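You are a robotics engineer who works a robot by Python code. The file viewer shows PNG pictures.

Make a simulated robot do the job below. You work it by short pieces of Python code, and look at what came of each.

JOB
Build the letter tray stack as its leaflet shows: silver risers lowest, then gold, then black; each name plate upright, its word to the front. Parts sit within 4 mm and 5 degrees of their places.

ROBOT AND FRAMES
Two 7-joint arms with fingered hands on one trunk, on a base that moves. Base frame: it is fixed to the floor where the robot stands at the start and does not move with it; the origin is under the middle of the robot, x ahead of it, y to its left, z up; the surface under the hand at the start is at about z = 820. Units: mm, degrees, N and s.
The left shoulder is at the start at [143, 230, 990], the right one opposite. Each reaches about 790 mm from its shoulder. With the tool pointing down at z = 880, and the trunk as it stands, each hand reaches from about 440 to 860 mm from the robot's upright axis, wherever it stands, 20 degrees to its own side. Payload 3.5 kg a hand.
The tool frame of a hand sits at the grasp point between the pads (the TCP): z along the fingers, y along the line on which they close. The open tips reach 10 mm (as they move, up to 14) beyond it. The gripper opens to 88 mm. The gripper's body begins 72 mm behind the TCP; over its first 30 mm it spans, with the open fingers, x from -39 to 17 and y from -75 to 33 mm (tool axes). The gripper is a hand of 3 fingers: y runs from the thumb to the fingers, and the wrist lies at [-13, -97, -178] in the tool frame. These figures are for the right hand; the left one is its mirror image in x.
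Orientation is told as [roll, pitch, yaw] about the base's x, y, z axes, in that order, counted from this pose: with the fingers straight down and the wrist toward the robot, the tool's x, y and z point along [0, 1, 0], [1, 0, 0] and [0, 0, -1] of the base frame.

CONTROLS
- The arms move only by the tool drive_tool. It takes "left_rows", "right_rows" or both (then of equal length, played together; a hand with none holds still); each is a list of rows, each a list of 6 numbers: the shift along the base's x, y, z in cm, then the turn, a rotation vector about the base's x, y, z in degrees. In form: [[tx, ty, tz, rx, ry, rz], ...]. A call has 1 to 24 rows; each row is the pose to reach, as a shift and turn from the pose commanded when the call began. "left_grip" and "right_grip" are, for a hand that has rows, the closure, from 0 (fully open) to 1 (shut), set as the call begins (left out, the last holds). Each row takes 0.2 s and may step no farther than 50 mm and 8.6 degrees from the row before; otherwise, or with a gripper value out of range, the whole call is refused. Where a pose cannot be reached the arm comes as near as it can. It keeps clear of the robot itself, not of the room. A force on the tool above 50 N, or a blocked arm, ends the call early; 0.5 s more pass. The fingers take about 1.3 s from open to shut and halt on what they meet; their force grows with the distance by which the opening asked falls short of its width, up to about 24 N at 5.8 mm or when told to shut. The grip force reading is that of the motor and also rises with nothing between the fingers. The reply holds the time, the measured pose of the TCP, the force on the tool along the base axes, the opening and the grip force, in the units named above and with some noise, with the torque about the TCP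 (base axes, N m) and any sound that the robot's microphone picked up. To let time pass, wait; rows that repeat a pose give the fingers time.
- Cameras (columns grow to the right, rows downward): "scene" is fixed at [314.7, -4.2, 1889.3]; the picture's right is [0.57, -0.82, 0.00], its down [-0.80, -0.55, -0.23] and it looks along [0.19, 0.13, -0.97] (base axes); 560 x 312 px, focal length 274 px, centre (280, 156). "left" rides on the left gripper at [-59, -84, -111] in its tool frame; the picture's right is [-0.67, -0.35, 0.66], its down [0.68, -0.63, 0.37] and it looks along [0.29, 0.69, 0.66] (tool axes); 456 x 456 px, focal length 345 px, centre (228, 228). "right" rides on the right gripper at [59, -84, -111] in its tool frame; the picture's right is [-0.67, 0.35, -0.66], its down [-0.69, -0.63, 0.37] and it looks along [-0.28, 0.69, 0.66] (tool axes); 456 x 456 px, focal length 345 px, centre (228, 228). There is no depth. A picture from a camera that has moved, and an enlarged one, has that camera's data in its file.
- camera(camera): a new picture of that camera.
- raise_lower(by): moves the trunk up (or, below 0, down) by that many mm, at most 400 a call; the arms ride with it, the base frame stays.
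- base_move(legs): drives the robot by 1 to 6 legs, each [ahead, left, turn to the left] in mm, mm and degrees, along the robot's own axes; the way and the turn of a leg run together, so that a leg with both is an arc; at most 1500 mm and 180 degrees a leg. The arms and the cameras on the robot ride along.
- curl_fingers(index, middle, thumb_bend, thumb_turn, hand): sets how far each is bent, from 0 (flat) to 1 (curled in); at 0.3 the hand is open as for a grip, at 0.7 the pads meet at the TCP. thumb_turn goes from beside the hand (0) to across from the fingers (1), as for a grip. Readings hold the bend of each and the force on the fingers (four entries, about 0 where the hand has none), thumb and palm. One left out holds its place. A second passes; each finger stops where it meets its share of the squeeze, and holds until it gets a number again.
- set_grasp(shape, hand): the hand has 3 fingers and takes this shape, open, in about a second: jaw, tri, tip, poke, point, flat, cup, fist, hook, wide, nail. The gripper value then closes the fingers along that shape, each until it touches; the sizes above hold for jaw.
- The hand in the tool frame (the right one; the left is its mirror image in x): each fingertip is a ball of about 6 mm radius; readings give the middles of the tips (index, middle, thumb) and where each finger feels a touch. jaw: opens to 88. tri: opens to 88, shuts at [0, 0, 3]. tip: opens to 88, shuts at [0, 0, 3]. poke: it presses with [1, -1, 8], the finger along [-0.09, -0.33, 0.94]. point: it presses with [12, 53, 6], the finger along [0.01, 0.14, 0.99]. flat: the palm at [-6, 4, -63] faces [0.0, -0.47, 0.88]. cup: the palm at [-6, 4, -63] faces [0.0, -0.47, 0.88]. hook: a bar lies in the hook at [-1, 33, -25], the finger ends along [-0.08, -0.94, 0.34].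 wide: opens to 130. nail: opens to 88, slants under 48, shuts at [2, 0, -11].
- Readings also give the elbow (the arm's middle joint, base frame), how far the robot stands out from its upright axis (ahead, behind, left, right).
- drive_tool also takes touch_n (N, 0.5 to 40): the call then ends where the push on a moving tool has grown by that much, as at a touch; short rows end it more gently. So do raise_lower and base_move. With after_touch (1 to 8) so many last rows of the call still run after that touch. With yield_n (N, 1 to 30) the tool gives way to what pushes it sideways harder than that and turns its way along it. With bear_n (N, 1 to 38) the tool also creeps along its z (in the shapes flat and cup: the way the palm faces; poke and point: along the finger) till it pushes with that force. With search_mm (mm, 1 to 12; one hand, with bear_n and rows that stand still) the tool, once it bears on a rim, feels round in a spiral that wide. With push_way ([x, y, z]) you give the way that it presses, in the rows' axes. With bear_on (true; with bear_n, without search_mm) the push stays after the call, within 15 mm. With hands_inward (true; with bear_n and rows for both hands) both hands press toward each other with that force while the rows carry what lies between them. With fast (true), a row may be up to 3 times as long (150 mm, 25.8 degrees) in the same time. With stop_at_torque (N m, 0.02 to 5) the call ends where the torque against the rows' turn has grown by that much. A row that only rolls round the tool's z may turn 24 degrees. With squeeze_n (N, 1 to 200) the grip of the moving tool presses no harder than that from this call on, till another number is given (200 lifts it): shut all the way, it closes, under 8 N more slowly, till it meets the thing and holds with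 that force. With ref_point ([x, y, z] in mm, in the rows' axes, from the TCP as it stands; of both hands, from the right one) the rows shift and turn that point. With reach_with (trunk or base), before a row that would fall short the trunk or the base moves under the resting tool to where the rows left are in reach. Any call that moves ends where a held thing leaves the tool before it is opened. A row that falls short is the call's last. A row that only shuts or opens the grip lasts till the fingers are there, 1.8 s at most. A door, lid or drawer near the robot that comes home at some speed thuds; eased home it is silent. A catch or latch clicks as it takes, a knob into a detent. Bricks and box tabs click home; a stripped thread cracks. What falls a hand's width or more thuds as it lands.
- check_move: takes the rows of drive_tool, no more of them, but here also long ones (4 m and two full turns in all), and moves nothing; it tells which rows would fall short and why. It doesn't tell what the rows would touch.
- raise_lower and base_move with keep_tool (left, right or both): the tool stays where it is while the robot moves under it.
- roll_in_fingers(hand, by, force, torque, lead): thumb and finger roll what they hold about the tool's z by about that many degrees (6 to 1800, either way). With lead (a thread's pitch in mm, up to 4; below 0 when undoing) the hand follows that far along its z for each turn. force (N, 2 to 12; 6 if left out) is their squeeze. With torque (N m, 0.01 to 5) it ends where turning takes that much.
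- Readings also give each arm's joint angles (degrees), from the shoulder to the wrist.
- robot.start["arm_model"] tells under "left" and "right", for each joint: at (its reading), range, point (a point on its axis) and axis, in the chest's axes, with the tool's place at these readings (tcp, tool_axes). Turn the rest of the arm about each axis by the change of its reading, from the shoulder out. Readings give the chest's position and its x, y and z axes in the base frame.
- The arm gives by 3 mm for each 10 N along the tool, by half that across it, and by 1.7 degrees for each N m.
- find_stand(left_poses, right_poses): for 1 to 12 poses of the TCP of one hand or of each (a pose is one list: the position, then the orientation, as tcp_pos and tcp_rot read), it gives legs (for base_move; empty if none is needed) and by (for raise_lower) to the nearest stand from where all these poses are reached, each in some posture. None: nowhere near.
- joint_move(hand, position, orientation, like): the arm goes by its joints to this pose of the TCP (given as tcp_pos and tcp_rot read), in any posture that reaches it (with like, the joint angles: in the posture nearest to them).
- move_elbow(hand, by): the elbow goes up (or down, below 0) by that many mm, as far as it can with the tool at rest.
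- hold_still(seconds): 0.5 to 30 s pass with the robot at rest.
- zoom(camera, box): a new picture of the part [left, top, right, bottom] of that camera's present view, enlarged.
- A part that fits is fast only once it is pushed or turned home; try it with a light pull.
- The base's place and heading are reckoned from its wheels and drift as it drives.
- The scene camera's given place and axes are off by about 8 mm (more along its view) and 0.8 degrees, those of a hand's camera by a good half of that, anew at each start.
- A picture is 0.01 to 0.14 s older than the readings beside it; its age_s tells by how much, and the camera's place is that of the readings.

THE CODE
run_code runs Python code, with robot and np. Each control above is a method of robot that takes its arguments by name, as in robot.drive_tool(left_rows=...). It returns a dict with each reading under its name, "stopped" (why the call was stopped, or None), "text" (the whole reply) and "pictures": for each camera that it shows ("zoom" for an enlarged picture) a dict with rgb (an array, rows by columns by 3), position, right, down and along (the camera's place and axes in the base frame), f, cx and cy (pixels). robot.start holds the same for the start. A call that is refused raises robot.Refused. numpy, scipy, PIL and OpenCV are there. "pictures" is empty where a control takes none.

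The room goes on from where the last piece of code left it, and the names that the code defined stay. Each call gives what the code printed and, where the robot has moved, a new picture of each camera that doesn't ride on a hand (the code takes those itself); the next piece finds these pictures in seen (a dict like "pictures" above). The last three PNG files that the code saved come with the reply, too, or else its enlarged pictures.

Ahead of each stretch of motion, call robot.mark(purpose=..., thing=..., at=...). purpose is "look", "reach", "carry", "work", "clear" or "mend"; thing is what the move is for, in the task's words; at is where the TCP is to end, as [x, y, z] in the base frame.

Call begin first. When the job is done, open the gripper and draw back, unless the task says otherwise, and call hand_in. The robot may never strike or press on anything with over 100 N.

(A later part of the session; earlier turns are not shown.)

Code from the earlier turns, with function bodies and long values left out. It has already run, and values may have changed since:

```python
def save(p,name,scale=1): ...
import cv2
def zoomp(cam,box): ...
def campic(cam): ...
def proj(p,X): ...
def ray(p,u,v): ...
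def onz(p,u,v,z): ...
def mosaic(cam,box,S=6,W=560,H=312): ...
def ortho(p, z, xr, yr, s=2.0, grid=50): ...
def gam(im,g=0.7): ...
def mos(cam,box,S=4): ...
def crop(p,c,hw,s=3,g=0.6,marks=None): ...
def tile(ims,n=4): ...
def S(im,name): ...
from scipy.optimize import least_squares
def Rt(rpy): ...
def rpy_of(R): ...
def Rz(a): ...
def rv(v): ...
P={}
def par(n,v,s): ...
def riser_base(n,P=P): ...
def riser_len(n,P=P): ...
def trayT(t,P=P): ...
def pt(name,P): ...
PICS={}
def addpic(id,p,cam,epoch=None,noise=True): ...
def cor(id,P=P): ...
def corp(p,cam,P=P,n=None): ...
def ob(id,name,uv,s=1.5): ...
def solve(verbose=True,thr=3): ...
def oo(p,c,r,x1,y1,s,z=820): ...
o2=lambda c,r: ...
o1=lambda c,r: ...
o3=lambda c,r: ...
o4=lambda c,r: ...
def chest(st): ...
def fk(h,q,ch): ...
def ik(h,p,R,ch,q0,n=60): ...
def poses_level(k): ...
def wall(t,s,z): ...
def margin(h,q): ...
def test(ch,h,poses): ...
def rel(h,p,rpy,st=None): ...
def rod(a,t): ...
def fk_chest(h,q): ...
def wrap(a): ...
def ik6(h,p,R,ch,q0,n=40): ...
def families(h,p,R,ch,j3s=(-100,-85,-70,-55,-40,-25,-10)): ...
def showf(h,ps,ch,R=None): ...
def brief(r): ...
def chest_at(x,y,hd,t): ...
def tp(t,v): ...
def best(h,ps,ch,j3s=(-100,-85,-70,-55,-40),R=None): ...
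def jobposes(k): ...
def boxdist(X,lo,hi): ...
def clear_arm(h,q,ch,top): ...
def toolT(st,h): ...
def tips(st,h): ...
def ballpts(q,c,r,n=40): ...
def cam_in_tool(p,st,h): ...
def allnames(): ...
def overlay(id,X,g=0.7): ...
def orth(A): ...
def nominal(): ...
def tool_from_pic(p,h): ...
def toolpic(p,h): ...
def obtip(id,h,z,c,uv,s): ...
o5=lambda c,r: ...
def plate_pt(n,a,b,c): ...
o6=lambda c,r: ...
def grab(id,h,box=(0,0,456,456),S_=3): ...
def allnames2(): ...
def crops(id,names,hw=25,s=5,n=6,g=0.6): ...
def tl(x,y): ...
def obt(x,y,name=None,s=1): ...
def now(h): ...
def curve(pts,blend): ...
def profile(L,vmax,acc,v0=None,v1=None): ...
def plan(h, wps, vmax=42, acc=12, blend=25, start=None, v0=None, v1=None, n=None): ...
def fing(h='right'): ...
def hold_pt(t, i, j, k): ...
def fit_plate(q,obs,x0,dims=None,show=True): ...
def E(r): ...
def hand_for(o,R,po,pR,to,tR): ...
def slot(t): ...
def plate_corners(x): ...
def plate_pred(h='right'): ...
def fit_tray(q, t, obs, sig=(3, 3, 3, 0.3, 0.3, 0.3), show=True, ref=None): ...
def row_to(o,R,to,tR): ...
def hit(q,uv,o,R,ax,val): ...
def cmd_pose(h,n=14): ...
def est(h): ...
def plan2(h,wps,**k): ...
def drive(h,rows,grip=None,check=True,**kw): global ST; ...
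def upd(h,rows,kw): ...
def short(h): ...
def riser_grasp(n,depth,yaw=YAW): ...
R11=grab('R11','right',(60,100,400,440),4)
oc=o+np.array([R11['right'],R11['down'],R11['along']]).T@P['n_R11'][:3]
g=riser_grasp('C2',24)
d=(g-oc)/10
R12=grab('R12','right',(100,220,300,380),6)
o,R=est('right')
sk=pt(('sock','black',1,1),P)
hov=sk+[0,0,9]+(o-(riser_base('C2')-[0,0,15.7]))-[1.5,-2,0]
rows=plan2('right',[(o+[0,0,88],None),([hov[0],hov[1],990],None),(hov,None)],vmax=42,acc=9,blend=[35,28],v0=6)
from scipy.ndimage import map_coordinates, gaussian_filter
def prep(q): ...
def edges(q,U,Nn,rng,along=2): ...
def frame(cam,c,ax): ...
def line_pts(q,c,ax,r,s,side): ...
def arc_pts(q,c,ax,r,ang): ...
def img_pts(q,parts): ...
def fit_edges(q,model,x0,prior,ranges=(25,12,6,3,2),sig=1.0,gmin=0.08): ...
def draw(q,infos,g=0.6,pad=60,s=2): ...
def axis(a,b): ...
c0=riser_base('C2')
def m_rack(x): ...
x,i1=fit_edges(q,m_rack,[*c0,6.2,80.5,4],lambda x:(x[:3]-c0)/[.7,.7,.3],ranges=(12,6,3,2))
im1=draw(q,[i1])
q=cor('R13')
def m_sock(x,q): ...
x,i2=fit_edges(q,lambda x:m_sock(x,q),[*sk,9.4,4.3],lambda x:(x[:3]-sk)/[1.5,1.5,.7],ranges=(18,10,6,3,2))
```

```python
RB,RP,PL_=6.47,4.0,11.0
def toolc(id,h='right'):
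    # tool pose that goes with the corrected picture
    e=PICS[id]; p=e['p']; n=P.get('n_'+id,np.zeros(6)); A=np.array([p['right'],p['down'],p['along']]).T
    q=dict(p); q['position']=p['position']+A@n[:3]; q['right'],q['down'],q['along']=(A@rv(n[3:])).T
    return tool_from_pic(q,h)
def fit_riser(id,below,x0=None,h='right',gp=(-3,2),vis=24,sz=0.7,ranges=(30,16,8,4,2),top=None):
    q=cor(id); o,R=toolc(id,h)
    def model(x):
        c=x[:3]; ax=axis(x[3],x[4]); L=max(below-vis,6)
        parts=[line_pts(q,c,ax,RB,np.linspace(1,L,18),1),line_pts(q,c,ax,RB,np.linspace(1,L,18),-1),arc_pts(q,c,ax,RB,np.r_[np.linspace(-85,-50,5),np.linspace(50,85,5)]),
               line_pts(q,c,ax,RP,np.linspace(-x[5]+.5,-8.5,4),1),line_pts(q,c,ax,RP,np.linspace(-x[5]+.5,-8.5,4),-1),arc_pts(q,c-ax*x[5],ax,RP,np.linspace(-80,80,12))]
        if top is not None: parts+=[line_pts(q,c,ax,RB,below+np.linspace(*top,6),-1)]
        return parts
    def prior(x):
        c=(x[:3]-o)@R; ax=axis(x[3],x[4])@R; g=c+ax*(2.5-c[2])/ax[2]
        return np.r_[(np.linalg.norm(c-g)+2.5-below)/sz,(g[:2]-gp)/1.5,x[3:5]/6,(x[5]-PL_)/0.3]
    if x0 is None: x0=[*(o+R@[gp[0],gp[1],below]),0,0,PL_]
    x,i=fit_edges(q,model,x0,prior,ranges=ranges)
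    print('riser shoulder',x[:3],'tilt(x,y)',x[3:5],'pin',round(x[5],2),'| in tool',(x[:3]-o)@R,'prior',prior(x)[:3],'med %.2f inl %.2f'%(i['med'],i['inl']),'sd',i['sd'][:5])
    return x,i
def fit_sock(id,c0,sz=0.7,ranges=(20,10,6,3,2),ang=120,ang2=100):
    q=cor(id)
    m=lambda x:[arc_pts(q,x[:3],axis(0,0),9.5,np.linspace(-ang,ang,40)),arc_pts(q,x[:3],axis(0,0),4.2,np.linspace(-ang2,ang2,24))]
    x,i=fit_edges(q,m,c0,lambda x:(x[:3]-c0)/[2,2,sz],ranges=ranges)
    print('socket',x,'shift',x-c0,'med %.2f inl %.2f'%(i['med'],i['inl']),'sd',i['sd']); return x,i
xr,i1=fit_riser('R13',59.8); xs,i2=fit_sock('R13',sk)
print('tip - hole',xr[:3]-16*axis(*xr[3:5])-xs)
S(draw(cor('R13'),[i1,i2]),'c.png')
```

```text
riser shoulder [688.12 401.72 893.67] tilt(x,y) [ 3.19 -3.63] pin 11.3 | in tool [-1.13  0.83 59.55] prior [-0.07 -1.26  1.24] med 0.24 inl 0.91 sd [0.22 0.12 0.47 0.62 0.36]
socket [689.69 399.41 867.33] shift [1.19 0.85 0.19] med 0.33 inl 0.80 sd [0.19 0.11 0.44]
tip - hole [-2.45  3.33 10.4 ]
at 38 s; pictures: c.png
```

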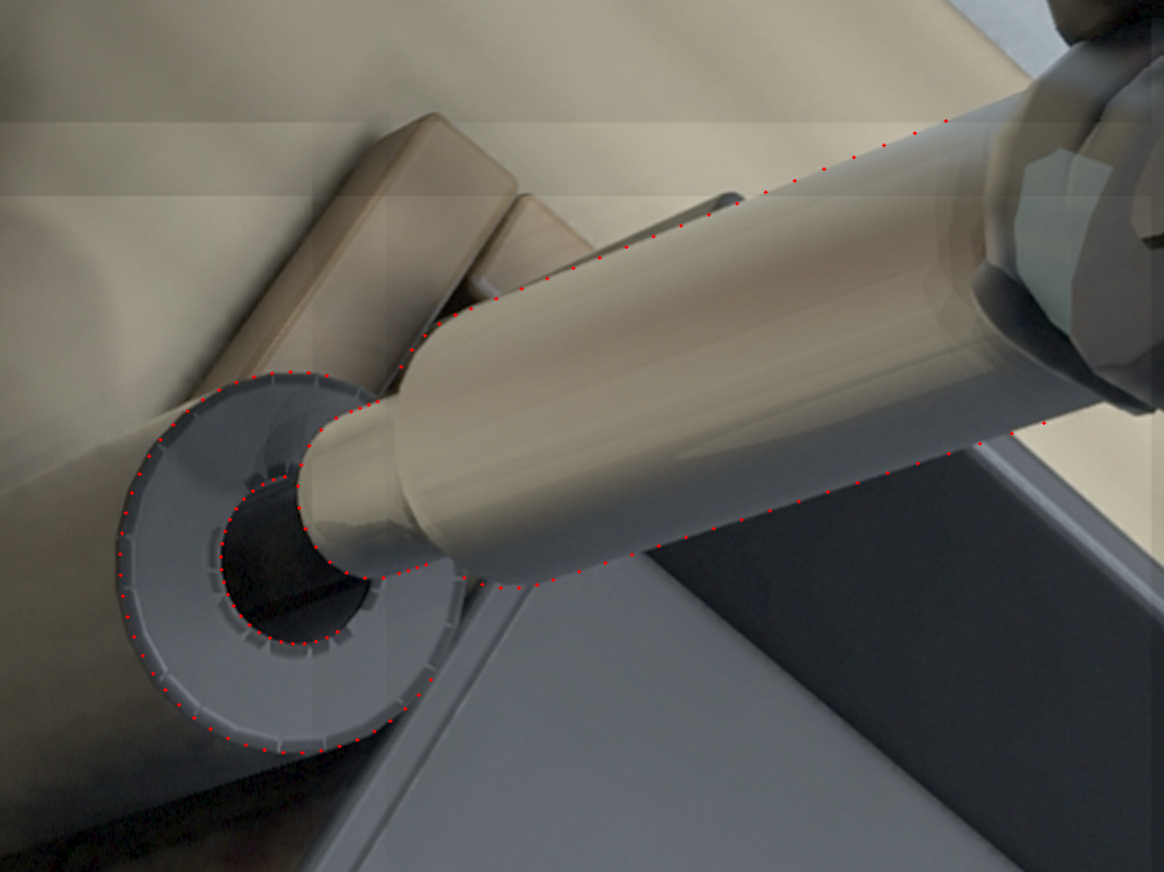

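```python
def align_rows(h,id,xr,xs,zs,tilt=None):
    o,R=toolc(id,h); ax=axis(*(xr[3:5] if tilt is None else tilt))
    w=np.cross(ax,[0,0,1]); w=w/np.linalg.norm(w)*np.degrees(np.arccos(ax[2])); rows=[]
    c=xr[:3]-8*ax
    for f,z in zs:   # z: height of the shoulder over the socket
        D=rv(w*f); t=xs+[0,0,z-8]; t[:2]=c[:2]+(t[:2]-c[:2])*f
        rows.append(np.round(np.r_[(t+D@(o-c)-o)/10,w*f],3).tolist())
    return rows
rows=align_rows('right','R13',xr,xs,[(0.5,24.5),(0.9,22),(1,19.5),(1,17),(1,14),(1,10.5),(1,7),(1,3.5),(1,0.5),(1,-1.5)],tilt=(2.7,-3.2)); print(rows[2])
drive('right',rows,touch_n=6); fing()
R14=grab('R14','right',(60,220,300,400),4); S(overlay('R14',[sk],0.6),'r.png')
```

```text
[-0.123, 0.1, -0.71, -3.198, -2.697, 0.0]
t 39.8 R cam [684.51 403.34 942.44] [-3.37 -2.3   4.51] cmd [684.8  402.91 941.65] [-3.38 -2.46  4.17] F [0.6 1.1 1.2] T [0.02 0.   0.  ] w 5.9 g 13.9 q [103   4 -78  44  79 -80  86] el [ 408.  158. 1138.]
  STOP: stopped in row 7 (right hand): the force on the tool changed by as much as was asked; the commanded pose now lies on the row's line, as far along as the tool got
tips [[5.5, 3.2, 1.7], [-11.7, 10.3, 1.4], [1.4, -5.4, 0.8]] forces [2.0, 11.8, 0.1, 0.0, 11.4, 0.0] bend [0.72, 0.67, 0.69, 1.0] touch [[1.0, 2.7, 2.0], [-10.1, 7.5, 1.5], [-1.8, -2.1, 2.2]] w 5.9 g 13.9 meanF None
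R14 tcp from cam [684.51 403.34 942.44] [-3.37 -2.3   4.51]
at 40 s; pictures: scene, r.png
```

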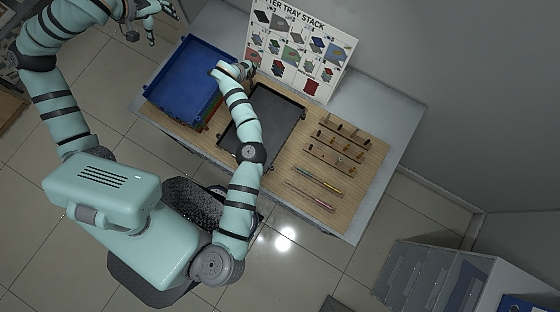

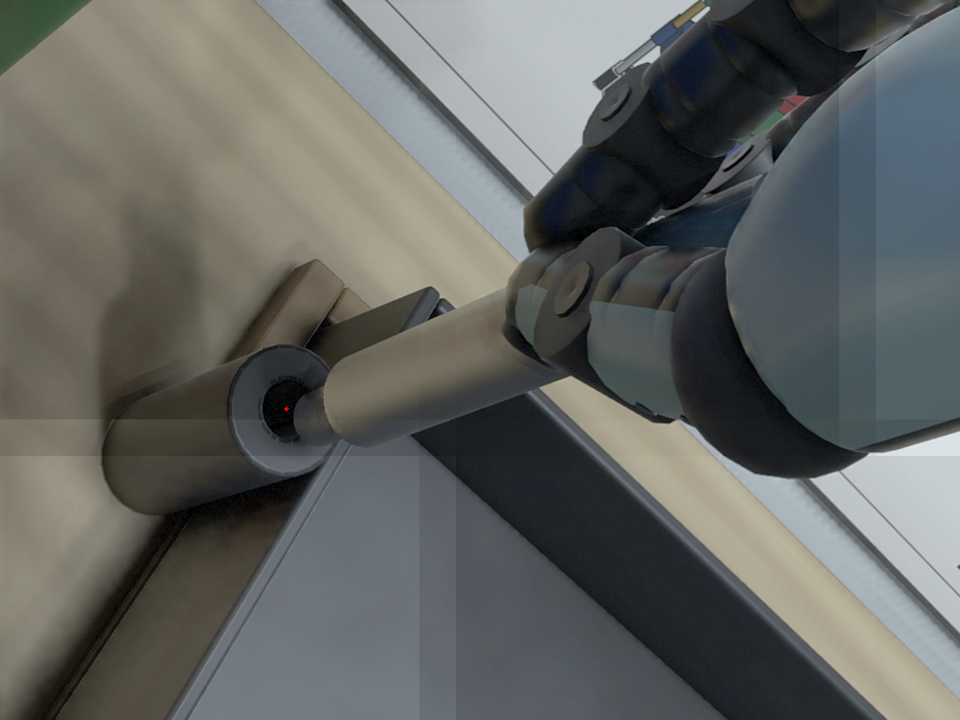

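```python
R14=grab('R14','right',(60,220,300,400),6)
o,R=toolc('R14')
xr2,i1=fit_riser('R14',59.8,x0=[*(o+R@[-5,2,59.6]),0,0,11.3],gp=(-4.5,2.5),ranges=(40,25,14,8,4,2)); xs2,i2=fit_sock('R14',sk+[1,.8,0])
print('tip - hole',xr2[:3]-16*axis(*xr2[3:5])-xs2)
S(draw(cor('R14'),[i1,i2]),'c.png')
```

```text
R14 tcp from cam [684.51 403.34 942.44] [-3.37 -2.3   4.51]
riser shoulder [688.11 395.91 883.56] tilt(x,y) [-0.03  2.05] pin 11.24 | in tool [-4.21  0.64 59.3 ] prior [-0.62 -0.69  0.37] med 0.31 inl 0.79 sd [0.25 0.16 0.57 0.66 0.38]
socket [688.53 398.39 867.4 ] shift [-0.97 -0.96  0.26] med 0.39 inl 0.77 sd [0.21 0.13 0.41]
tip - hole [-0.42 -3.05  0.17]
at 40 s; pictures: c.png
```

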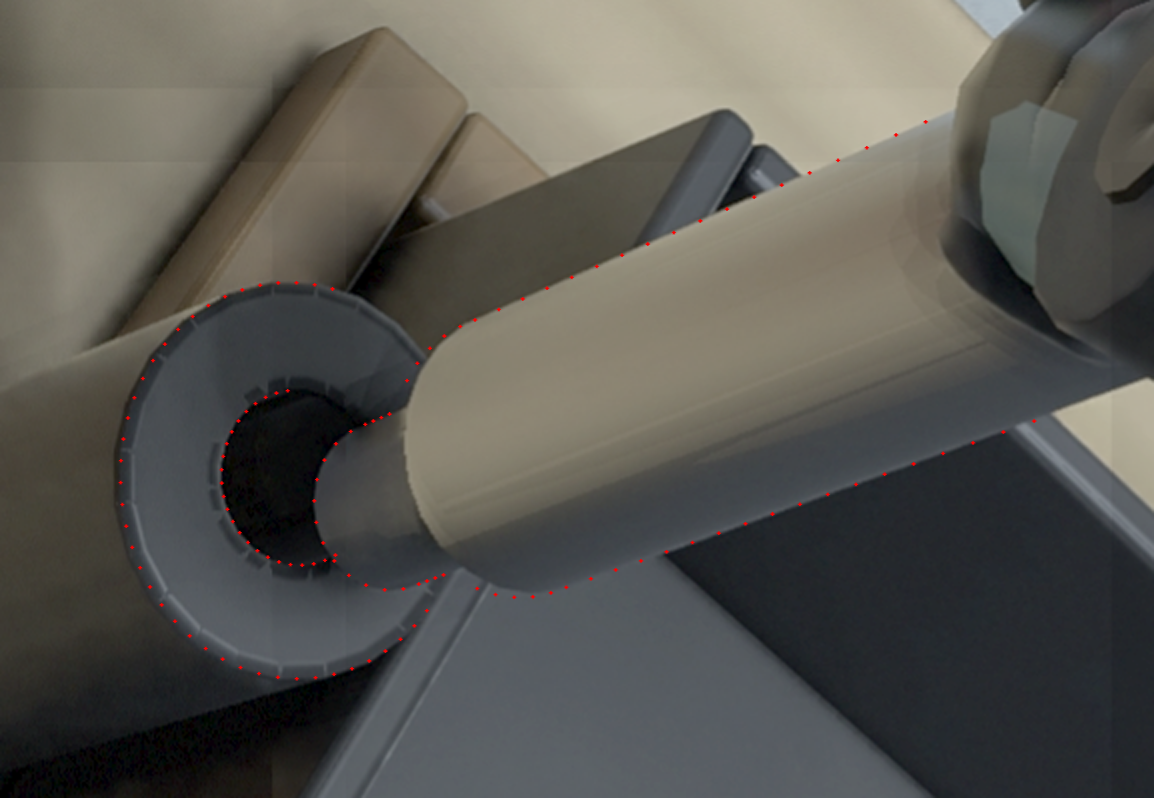

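```python
rows=align_rows('right','R14',xr2,xs2,[(0.6,16.9),(1,16.6),(1,15),(1,12.5),(1,9.5),(1,6),(1,3),(1,0.5),(1,-1.5)]); print(rows[2])
drive('right',rows,touch_n=7); fing()
R15=grab('R15','right',(60,220,300,400),4); S(overlay('R15',[sk],0.6),'r.png')
```

```text
[0.046, 0.037, -0.093, 2.048, 0.031, -0.0]
t 41.4 R cam [685.39 402.72 940.55] [-1.63 -2.65  4.11] cmd [685.2  403.45 941.7 ] [-1.34 -2.58  4.08] F [-0.4  0.1 -0.1] T [-0.03  0.01  0.05] w 4.4 g 13.4 q [102   6 -77  46  78 -79  87] el [ 408.  155. 1138.]
  STOP: stopped in row 5 (right hand): the force on the tool changed by as much as was asked; the commanded pose now lies on the row's line, as far along as the tool got
tips [[4.4, 2.2, 0.9], [-7.2, 13.1, 3.9], [-3.7, -6.8, 1.6]] forces [0.6, 11.6, 0.0, 0.0, 11.0, 0.1] bend [0.72, 0.63, 0.69, 1.0] touch [[-0.4, 4.5, 0.6], [-6.8, 9.3, 3.3], [-4.6, -2.8, 2.4]] w 4.4 g 13.4 meanF None
R15 tcp from cam [685.39 402.72 940.55] [-1.63 -2.65  4.11]
at 41 s; pictures: scene, r.png
```

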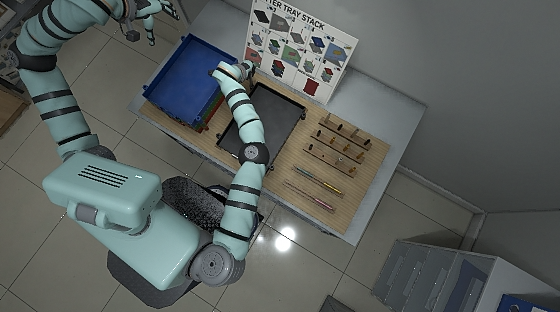

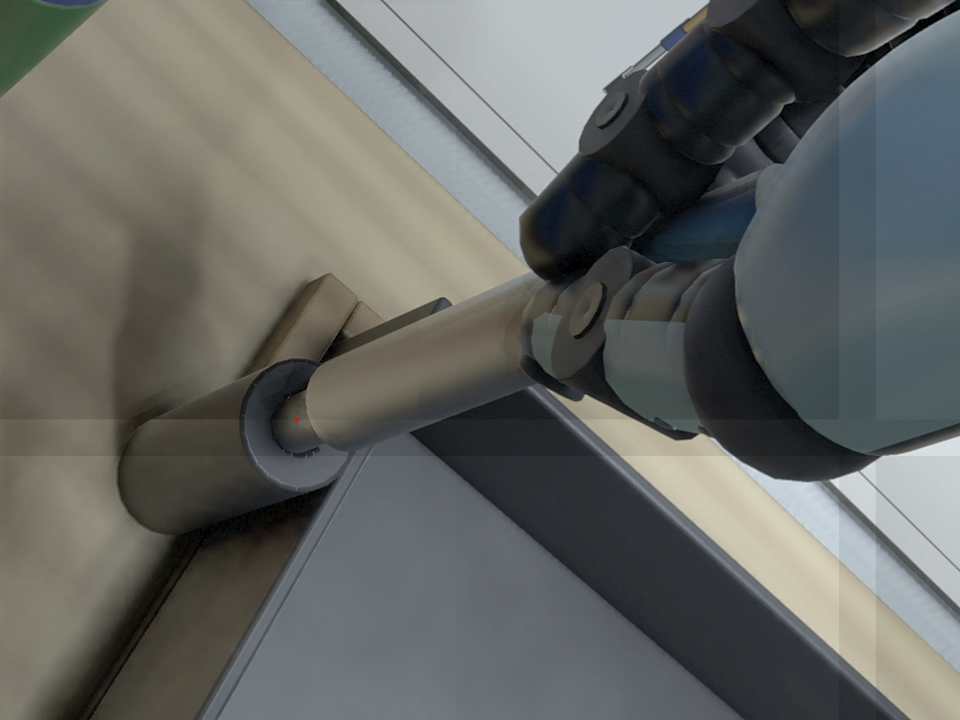

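```python
R15=grab('R15','right',(60,220,300,400),6)
o,R=toolc('R15')
xr2,i1=fit_riser('R15',59.8,x0=[*(sk+[0,0.5,13.5]),0,0,11.3],gp=(-5.5,3),sz=1.5,ranges=(30,20,14,8,4,2)); xs2,i2=fit_sock('R15',sk+[1,.8,0])
print('tip - hole',xr2[:3]-16*axis(*xr2[3:5])-xs2)
S(draw(cor('R15'),[i1,i2]),'c.png')
```

```text
R15 tcp from cam [685.39 402.72 940.55] [-1.63 -2.65  4.11]
riser shoulder [686.34 399.13 882.98] tilt(x,y) [ 5.49 -2.72] pin 11.62 | in tool [-2.01 -1.98 57.62] prior [-0.97 -0.73  1.81] med 0.29 inl 0.74 sd [0.3  0.17 0.59 0.76 0.43]
socket [688.58 397.7  866.58] shift [-0.92 -1.66 -0.56] med 0.80 inl 0.59 sd [0.26 0.14 0.51]
tip - hole [-3.77  2.19  0.49]
at 41 s; pictures: c.png
```

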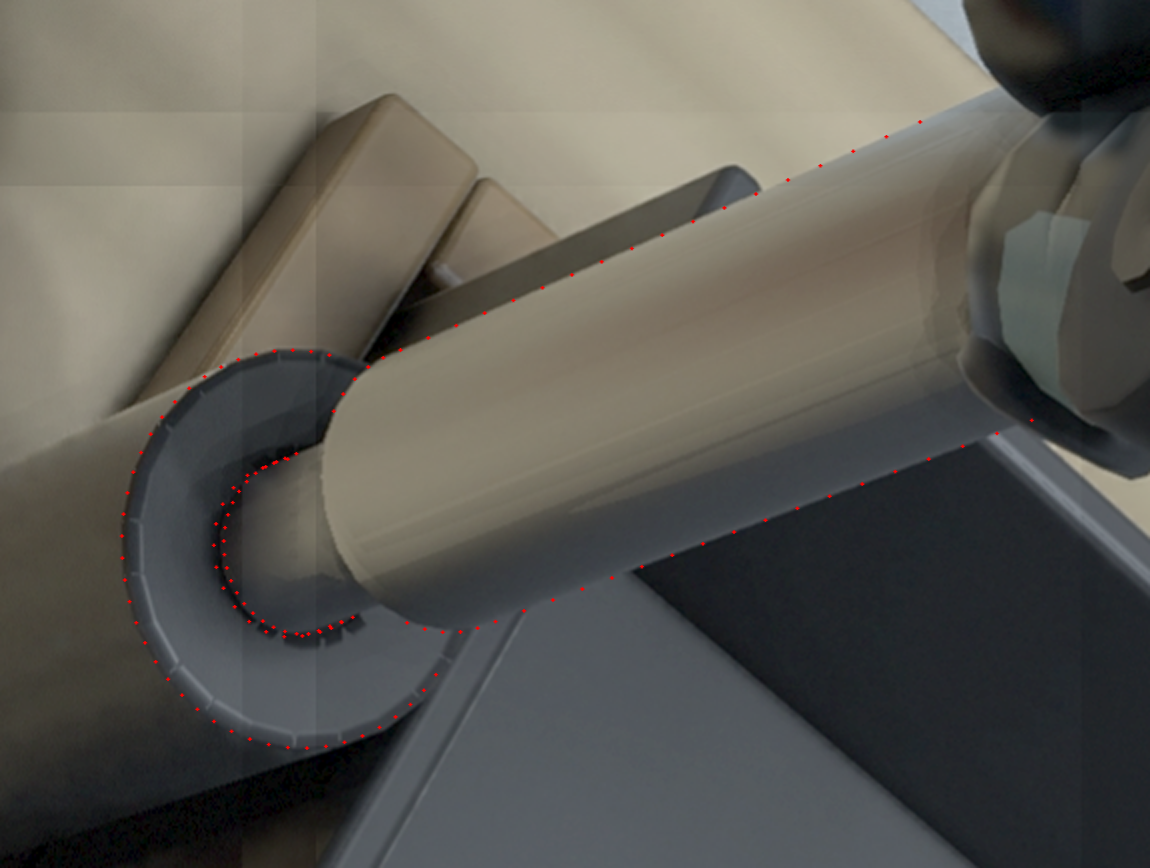

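```python
rows=align_rows('right','R15',xr2,xs2,[(0.15,17.8),(0.6,18),(1,18),(1,18)],tilt=(4.5,-2.7)); print(rows[2])
drive('right',rows); fing()
R16=grab('R16','right',(60,220,300,400),6)
o,R=toolc('R16')
xr2,i1=fit_riser('R16',58.5,x0=[*(o+R@[-2,-2,58]),0,0,11.3],gp=(-5.5,3),sz=1.2,ranges=(30,20,14,8,4,2)); xs2,i2=fit_sock('R16',sk+[0,0,0])
print('tip - hole',xr2[:3]-16*axis(*xr2[3:5])-xs2)
S(draw(cor('R16'),[i1,i2]),'c.png')
```

```text
[-0.227, 0.127, 0.112, -2.694, -4.497, 0.0]
t 42.4 R cam [683.17 403.77 941.31] [-4.41 -6.98  4.23] cmd [682.93 404.72 942.82] [-4.36 -6.87  4.33] F [ 0.1 -0.7 -0.9] T [ 0.02 -0.03  0.01] w 5.6 g 14.0 q [102   6 -80  49  74 -81  92] el [ 409.  153. 1137.]
tips [[3.8, -0.7, -0.5], [-6.7, 12.0, 2.7], [-4.0, -7.0, 1.8]] forces [0.0, 9.1, 0.0, 0.0, 10.4, 0.0] bend [0.73, 0.64, 0.69, 1.0] touch [None, [-7.3, 9.0, 3.2], [-4.2, -3.1, 2.0]] w 5.6 g 14.0 meanF None
R16 tcp from cam [683.17 403.77 941.31] [-4.41 -6.98  4.23]
riser shoulder [688.86 396.5  884.16] tilt(x,y) [-0.08  0.05] pin 11.42 | in tool [-3.24 -1.84 57.76] prior [-0.14 -1.29  1.24] med 0.27 inl 0.97 sd [0.29 0.17 0.46 0.69 0.4 ]
socket [688.47 397.52 866.68] shift [-0.02 -1.04 -0.46] med 0.37 inl 0.86 sd [0.24 0.14 0.41]
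tip - hole [ 0.41 -1.04  1.48]
at 42 s; pictures: scene, c.png
```

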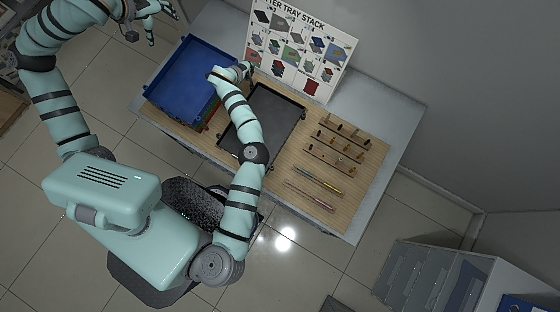

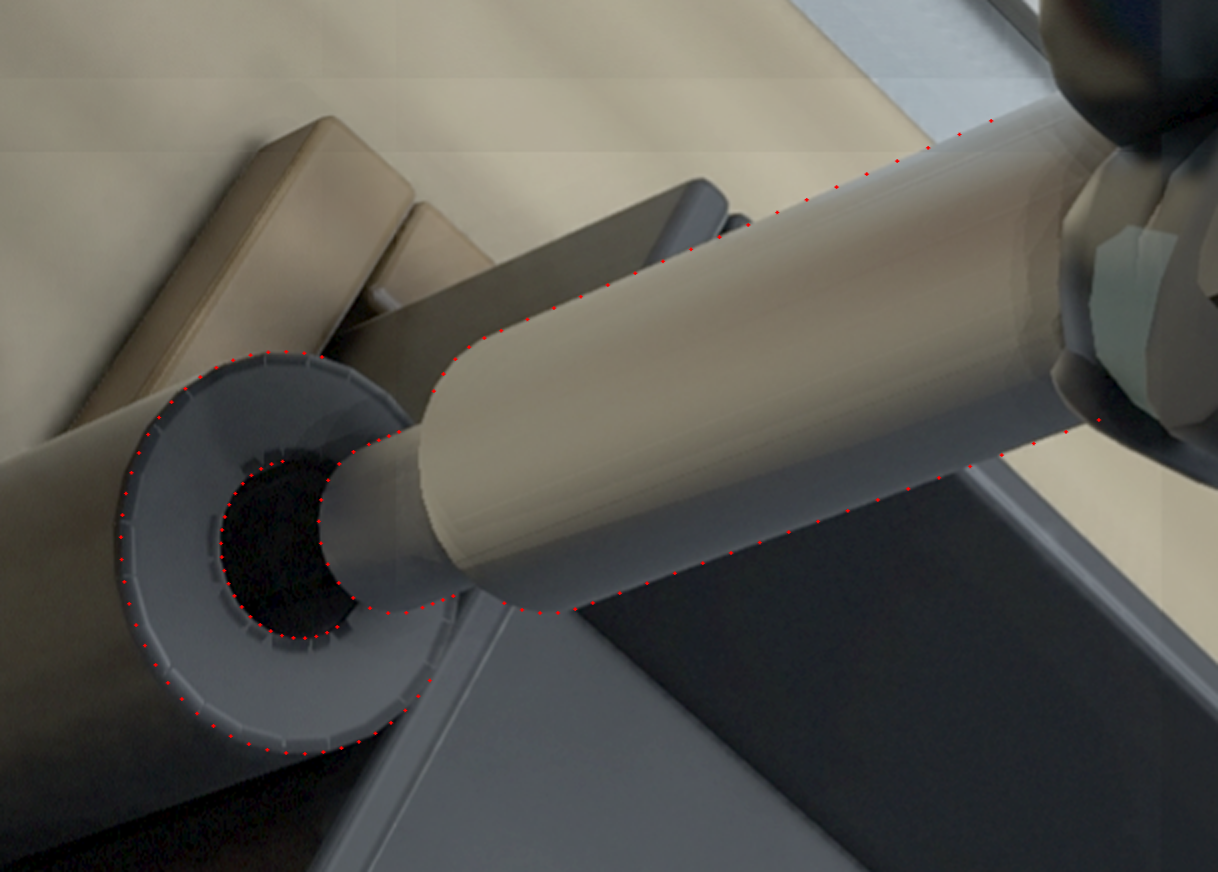

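```python
rows=align_rows('right','R16',xr2,xs2,[(0.9,16.5),(1,14.5),(1,12),(1,9),(1,6),(1,3),(1,0.5),(1,-1.5)]); print(rows[2])
drive('right',rows,touch_n=7); fing()
R17=grab('R17','right',(60,220,300,400),4); S(overlay('R17',[sk],0.6),'r.png')
```

```text
[-0.03, 0.097, -0.547, 0.054, 0.085, -0.0]
t 44.3 R cam [682.34 405.78 924.74] [-4.36 -6.98  4.3 ] cmd [682.63 405.69 923.85] [-4.3  -6.78  4.32] F [0.6 0.9 4.4] T [0.   0.04 0.02] w 4.9 g 13.9 q [101   5 -81  49  72 -79  93] el [ 408.  151. 1129.]
tips [[4.2, -0.7, -0.1], [-7.5, 11.0, 2.3], [-0.5, -7.1, 2.2]] forces [0.0, 9.9, 0.0, 0.1, 13.3, 0.0] bend [0.73, 0.66, 0.7, 1.0] touch [None, [-7.4, 8.3, 1.2], [-1.1, -3.7, 1.7]] w 4.9 g 13.9 meanF None
R17 tcp from cam [682.34 405.78 924.74] [-4.36 -6.98  4.3 ]
at 44 s; pictures: scene, r.png
```

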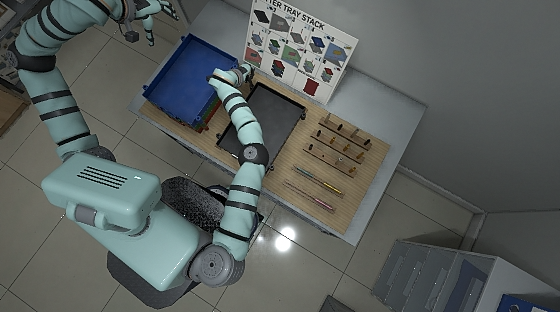

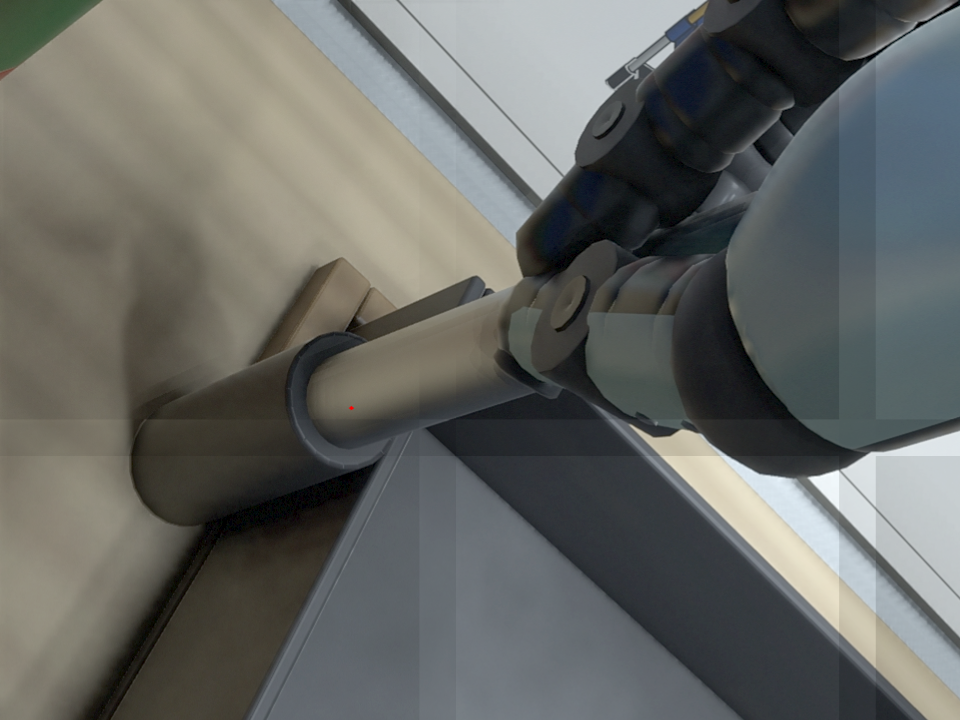

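```python
robot.mark(purpose='work',thing='silver riser',at=[683,405,922])
def gap(id,c0):
    q=cor(id); xs,i2=fit_sock(id,c0,ang=95,ang2=1) if False else (None,None)
    def m(x):
        return [arc_pts(q,x[:3],axis(0,0),9.5,np.linspace(-100,100,30)),arc_pts(q,x[:3]+[0,0,x[3]],axis(0,0),RB,np.linspace(-80,80,20)),line_pts(q,x[:3],axis(x[4],x[5]),RB,np.linspace(3,16,8),1),line_pts(q,x[:3],axis(x[4],x[5]),RB,np.linspace(3,16,8),-1)]
    x,i=fit_edges(q,m,[*c0,0.3,0,0],lambda x:np.r_[(x[:3]-c0)/[2,2,.7],x[3]/5,x[4:]/3],ranges=(14,8,4,2)); print('gap %.2f'%x[3],'tilt',x[4:],'shift',x[:3]-c0,'inl %.2f'%i['inl']); return x,i
drive('right',[[0,0,-z/10,0,0,0] for z in (1.5,3,3.5,3.5,3.5)],check=False); fing()
grab('R18','right',(100,270,220,380),6); x,i1=gap('R18',sk); im1=draw(cor('R18'),[i1])
drive('right',[[0,0,z/10,0,0,0] for z in (3,5.5,7,7,7)],check=False); fing()
grab('R19','right',(100,270,220,380),6); x,i2=gap('R19',sk)
S(tile([im1,draw(cor('R19'),[i2])],2),'c.png')
```

```text
t 45.7 R cam [683.08 406.22 921.01] [-4.4  -6.99  4.42] cmd [682.63 405.69 920.35] [-4.3  -6.78  4.32] F [3.8 2.1 5.9] T [-0.04  0.02  0.01] w 4.5 g 14.4 q [100   5 -81  48  72 -79  92] el [ 410.  155. 1125.]
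tips [[4.8, 1.3, 0.4], [-9.8, 9.6, 0.8], [0.8, -5.5, 2.2]] forces [0.1, 9.1, 0.0, 0.0, 0.0, 0.2] bend [0.72, 0.69, 0.7, 1.0] touch [None, [-9.7, 6.0, 0.7], None] w 4.5 g 14.4 meanF [2.09, 0.65, 7.14]
R18 tcp from cam [683.08 406.22 921.01] [-4.4  -6.99  4.42]
gap -0.65 tilt [-1.8  -1.14] shift [-0.15  0.2   0.07] inl 0.80
t 47.2 R cam [683.36 405.83 926.33] [-4.43 -6.87  4.41] cmd [682.63 405.69 927.35] [-4.3  -6.78  4.32] F [ 1.4  2.1 -1.5] T [0.   0.01 0.02] w 1.3 g 14.0 q [101   5 -80  48  72 -79  92] el [ 410.  154. 1128.]
tips [[5.4, 2.8, 1.9], [-9.9, 9.5, 3.8], [-1.1, -2.4, 0.9]] forces [0.1, 4.2, 0.1, 0.0, 0.1, 0.0] bend [0.72, 0.67, 0.72, 1.0] touch [None, [-11.3, 5.6, 4.2], None] w 1.3 g 14.0 meanF [1.78, 1.86, -1.39]
R19 tcp from cam [683.36 405.83 926.33] [-4.43 -6.87  4.41]
gap -3.62 tilt [2.43 7.32] shift [ 1.37 -1.57 -0.22] inl 0.53
at 47 s; pictures: scene, c.png
```

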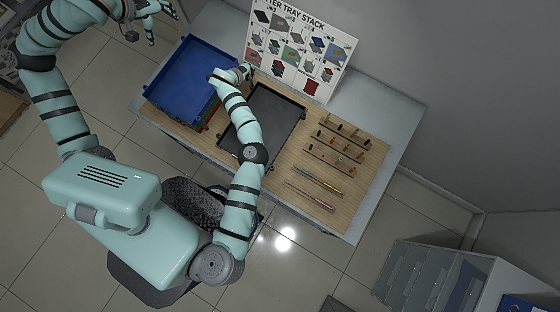

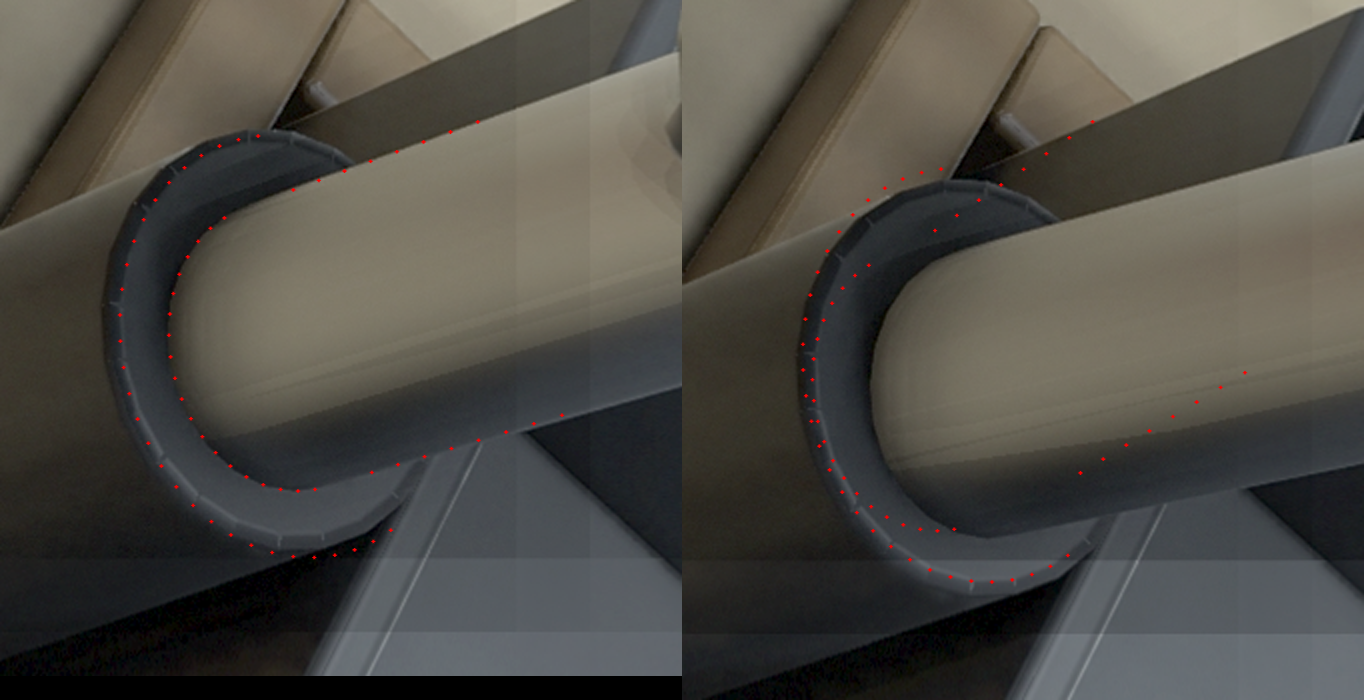

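```python
R19=grab('R19','right',(100,180,340,400),5); S(gam(R19['rgb'],0.55),'r.png')
Z=mos('scene',[230,50,280,100],6); S(cv2.resize(gam(Z['rgb'],0.6),None,fx=3,fy=3,interpolation=cv2.INTER_CUBIC),'o1.png')
```

```text
R19 tcp from cam [683.36 405.83 926.33] [-4.43 -6.87  4.41]
at 47 s; pictures: r.png, o1.png
```

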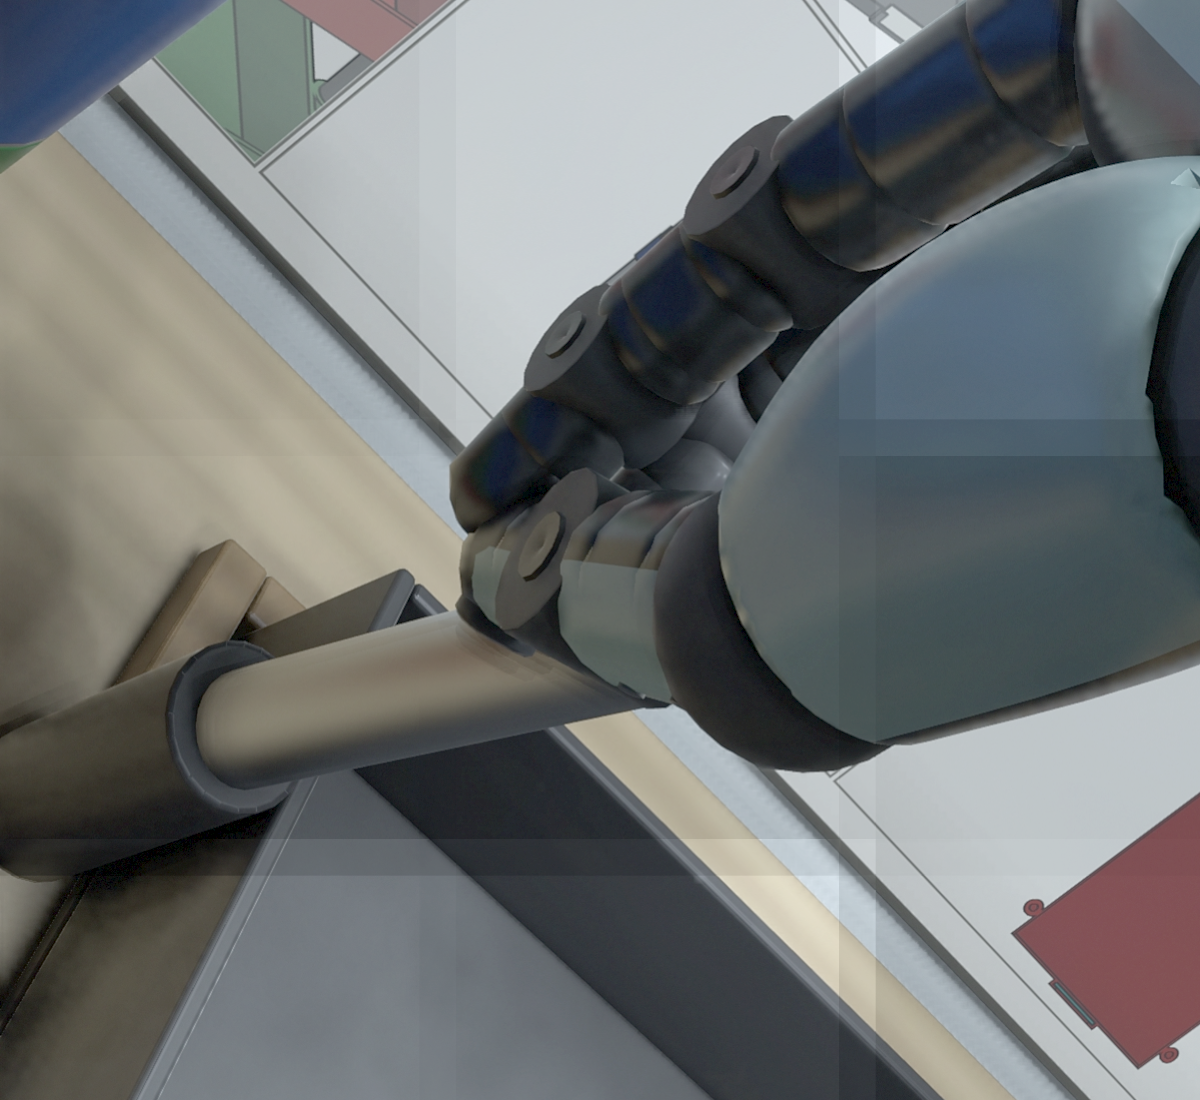

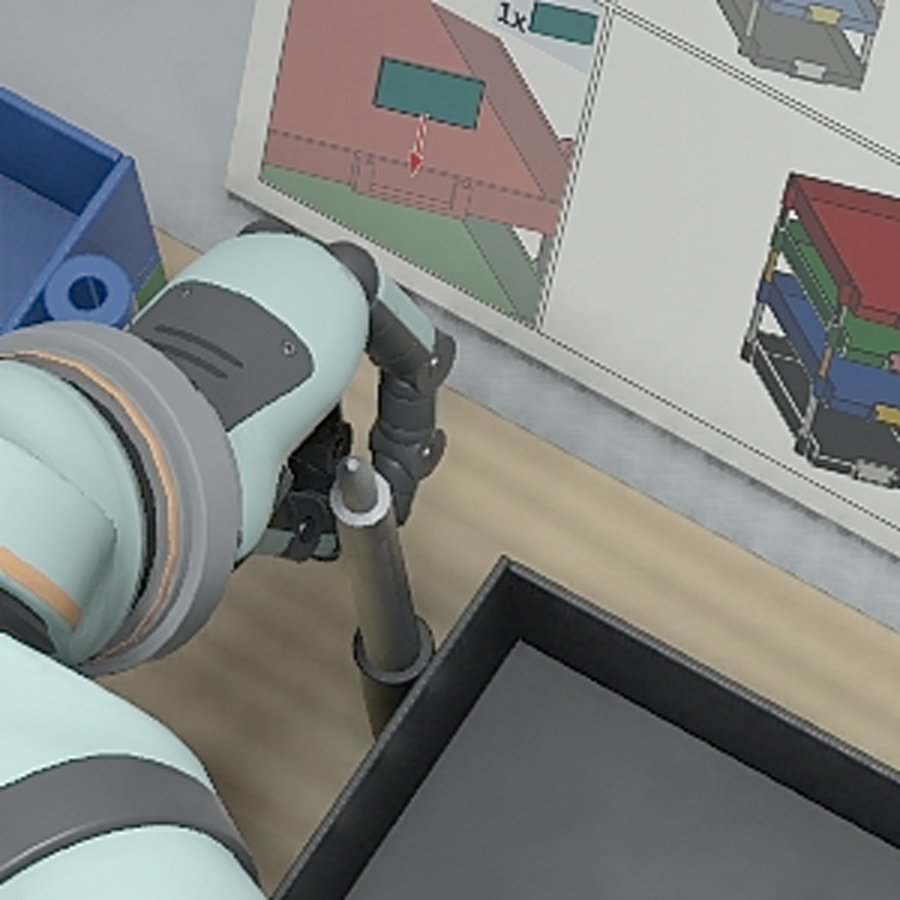

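```python
robot.mark(purpose='mend',thing='silver riser',at=[683,405,926])
ST=robot.set_grasp(shape='tip',hand='right'); short('right'); fing()
R20=grab('R20','right',(100,150,400,450),4); S(overlay('R20',[sk,sk+[0,0,80],sk+[0,0,96]],0.55),'r.png')
Z=mos('scene',[230,50,280,100],6); addpic('Z20',Z,'scene'); S(cv2.resize(overlay('Z20',[sk,sk+[0,0,80],sk+[0,0,96]],0.6),None,fx=3,fy=3,interpolation=cv2.INTER_CUBIC),'o1.png')
```

```text
t 48.1 R cam [684.67 405.58 926.46] [-4.46 -6.56  4.33] cmd [682.63 405.69 927.35] [-4.3  -6.78  4.32] F [7.9 0.7 0.9] T [-0.05  0.28  0.08] w 77.7 g 0.0 q [101   5 -80  48  73 -79  92] el [ 408.  154. 1129.]
tips [[1.4, 47.8, 2.0], [-8.6, -1.5, -33.9], [-0.5, -44.1, 2.9]] forces [0.0, 7.5, 0.0, 0.0, 0.0, 0.0] bend [0.32, 0.89, 0.34, 0.99] touch [None, [-10.8, -7.5, -36.2], None] w 77.7 g 0.0 meanF None
R20 tcp from cam [681.74 406.54 926.62] [-4.5  -6.75  4.38]
at 49 s; pictures: scene, r.png, o1.png
```

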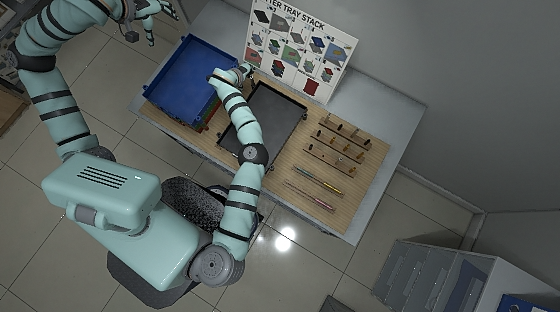

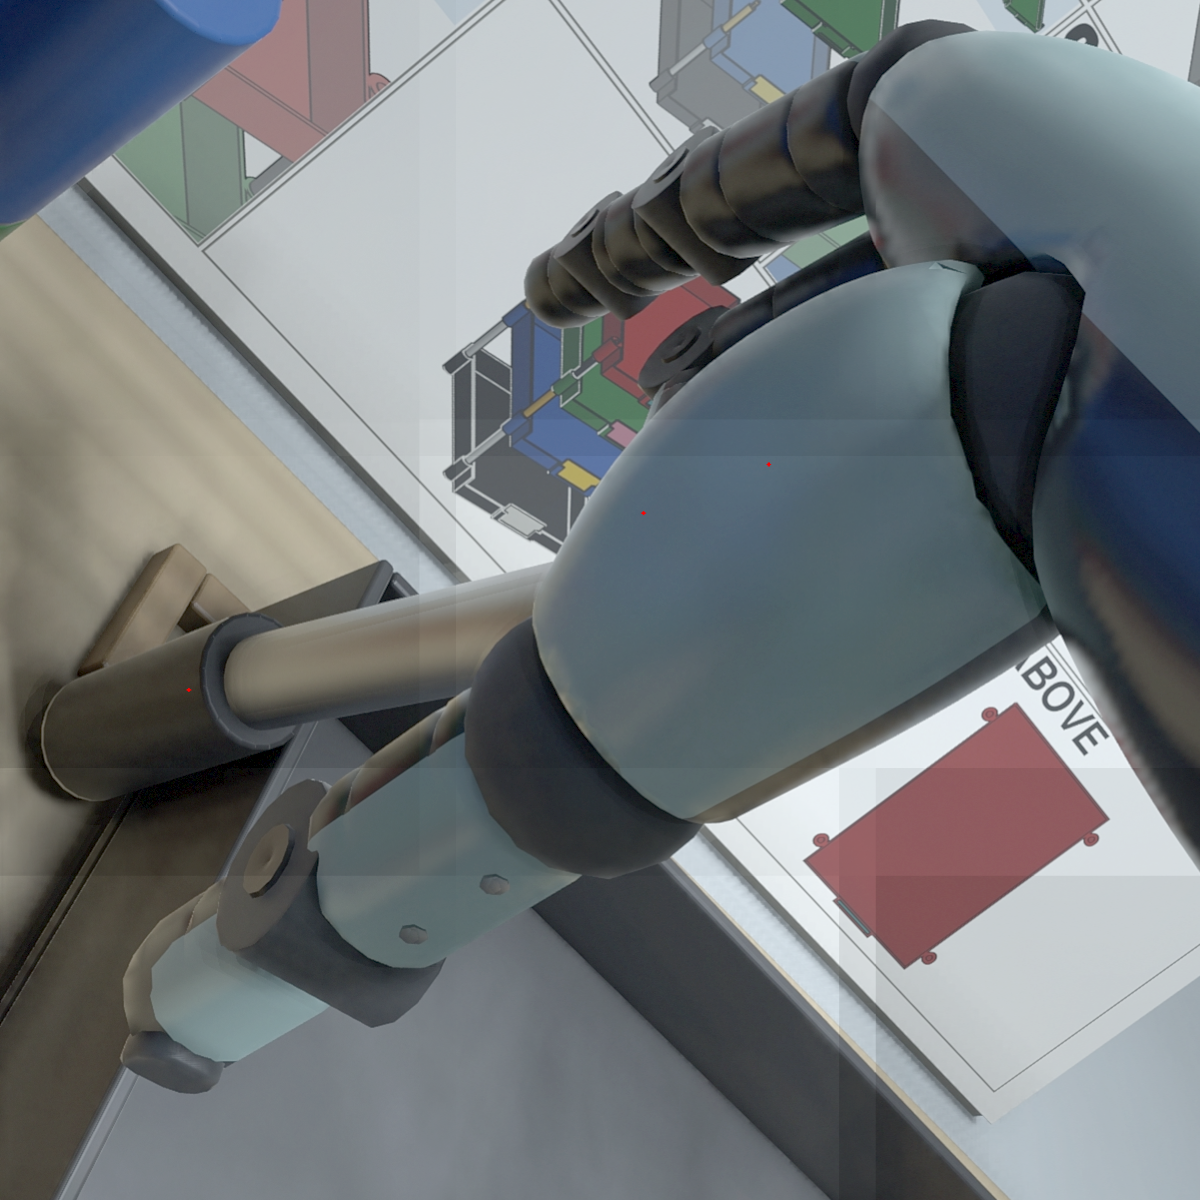

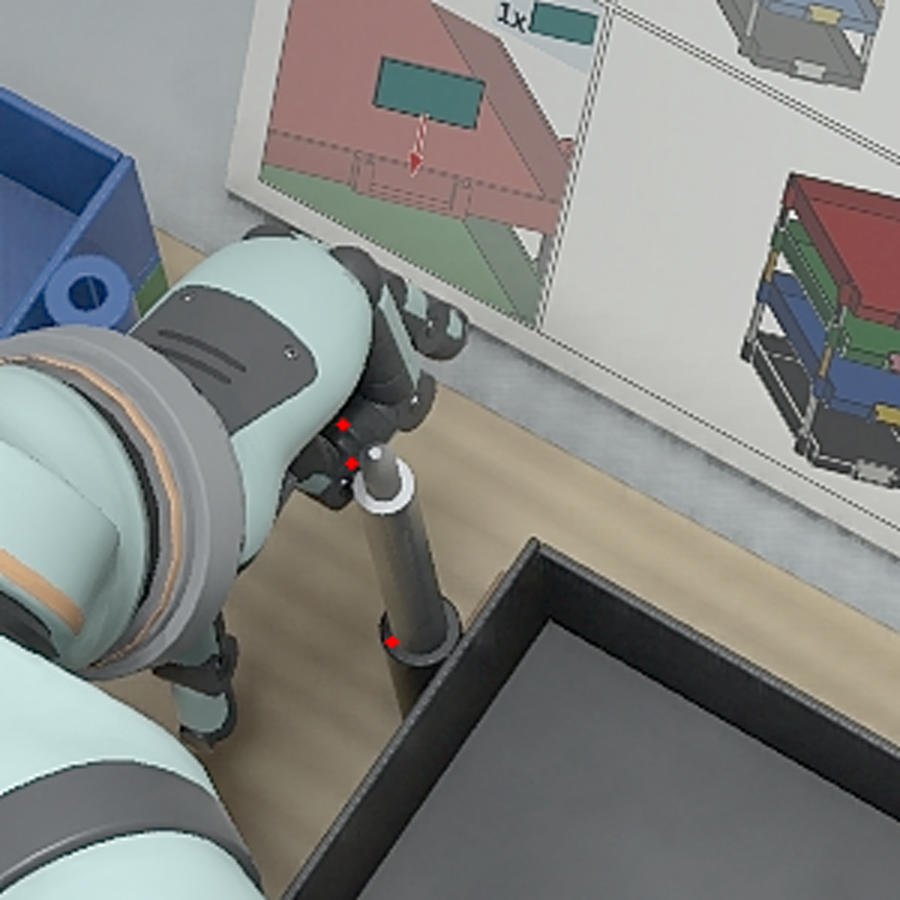

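```python
Z=mos('scene',[205,70,320,185],6); addpic('Z21',Z,'scene')
X=[pt(('sock','black',a,b),P) for a in(1,-1) for b in(1,-1)]+[pt(('cor','black',a,b,1),P) for a in(1,-1) for b in(1,-1)]
S(cv2.resize(overlay('Z21',X,0.6),None,fx=2,fy=2,interpolation=cv2.INTER_CUBIC),'o1.png')
L3=mos('left',[380,140,456,290],6); addpic('L3',L3,'left'); S(overlay('L3',X,0.6),'l.png')
```

```text
at 49 s; pictures: o1.png, l.png
```

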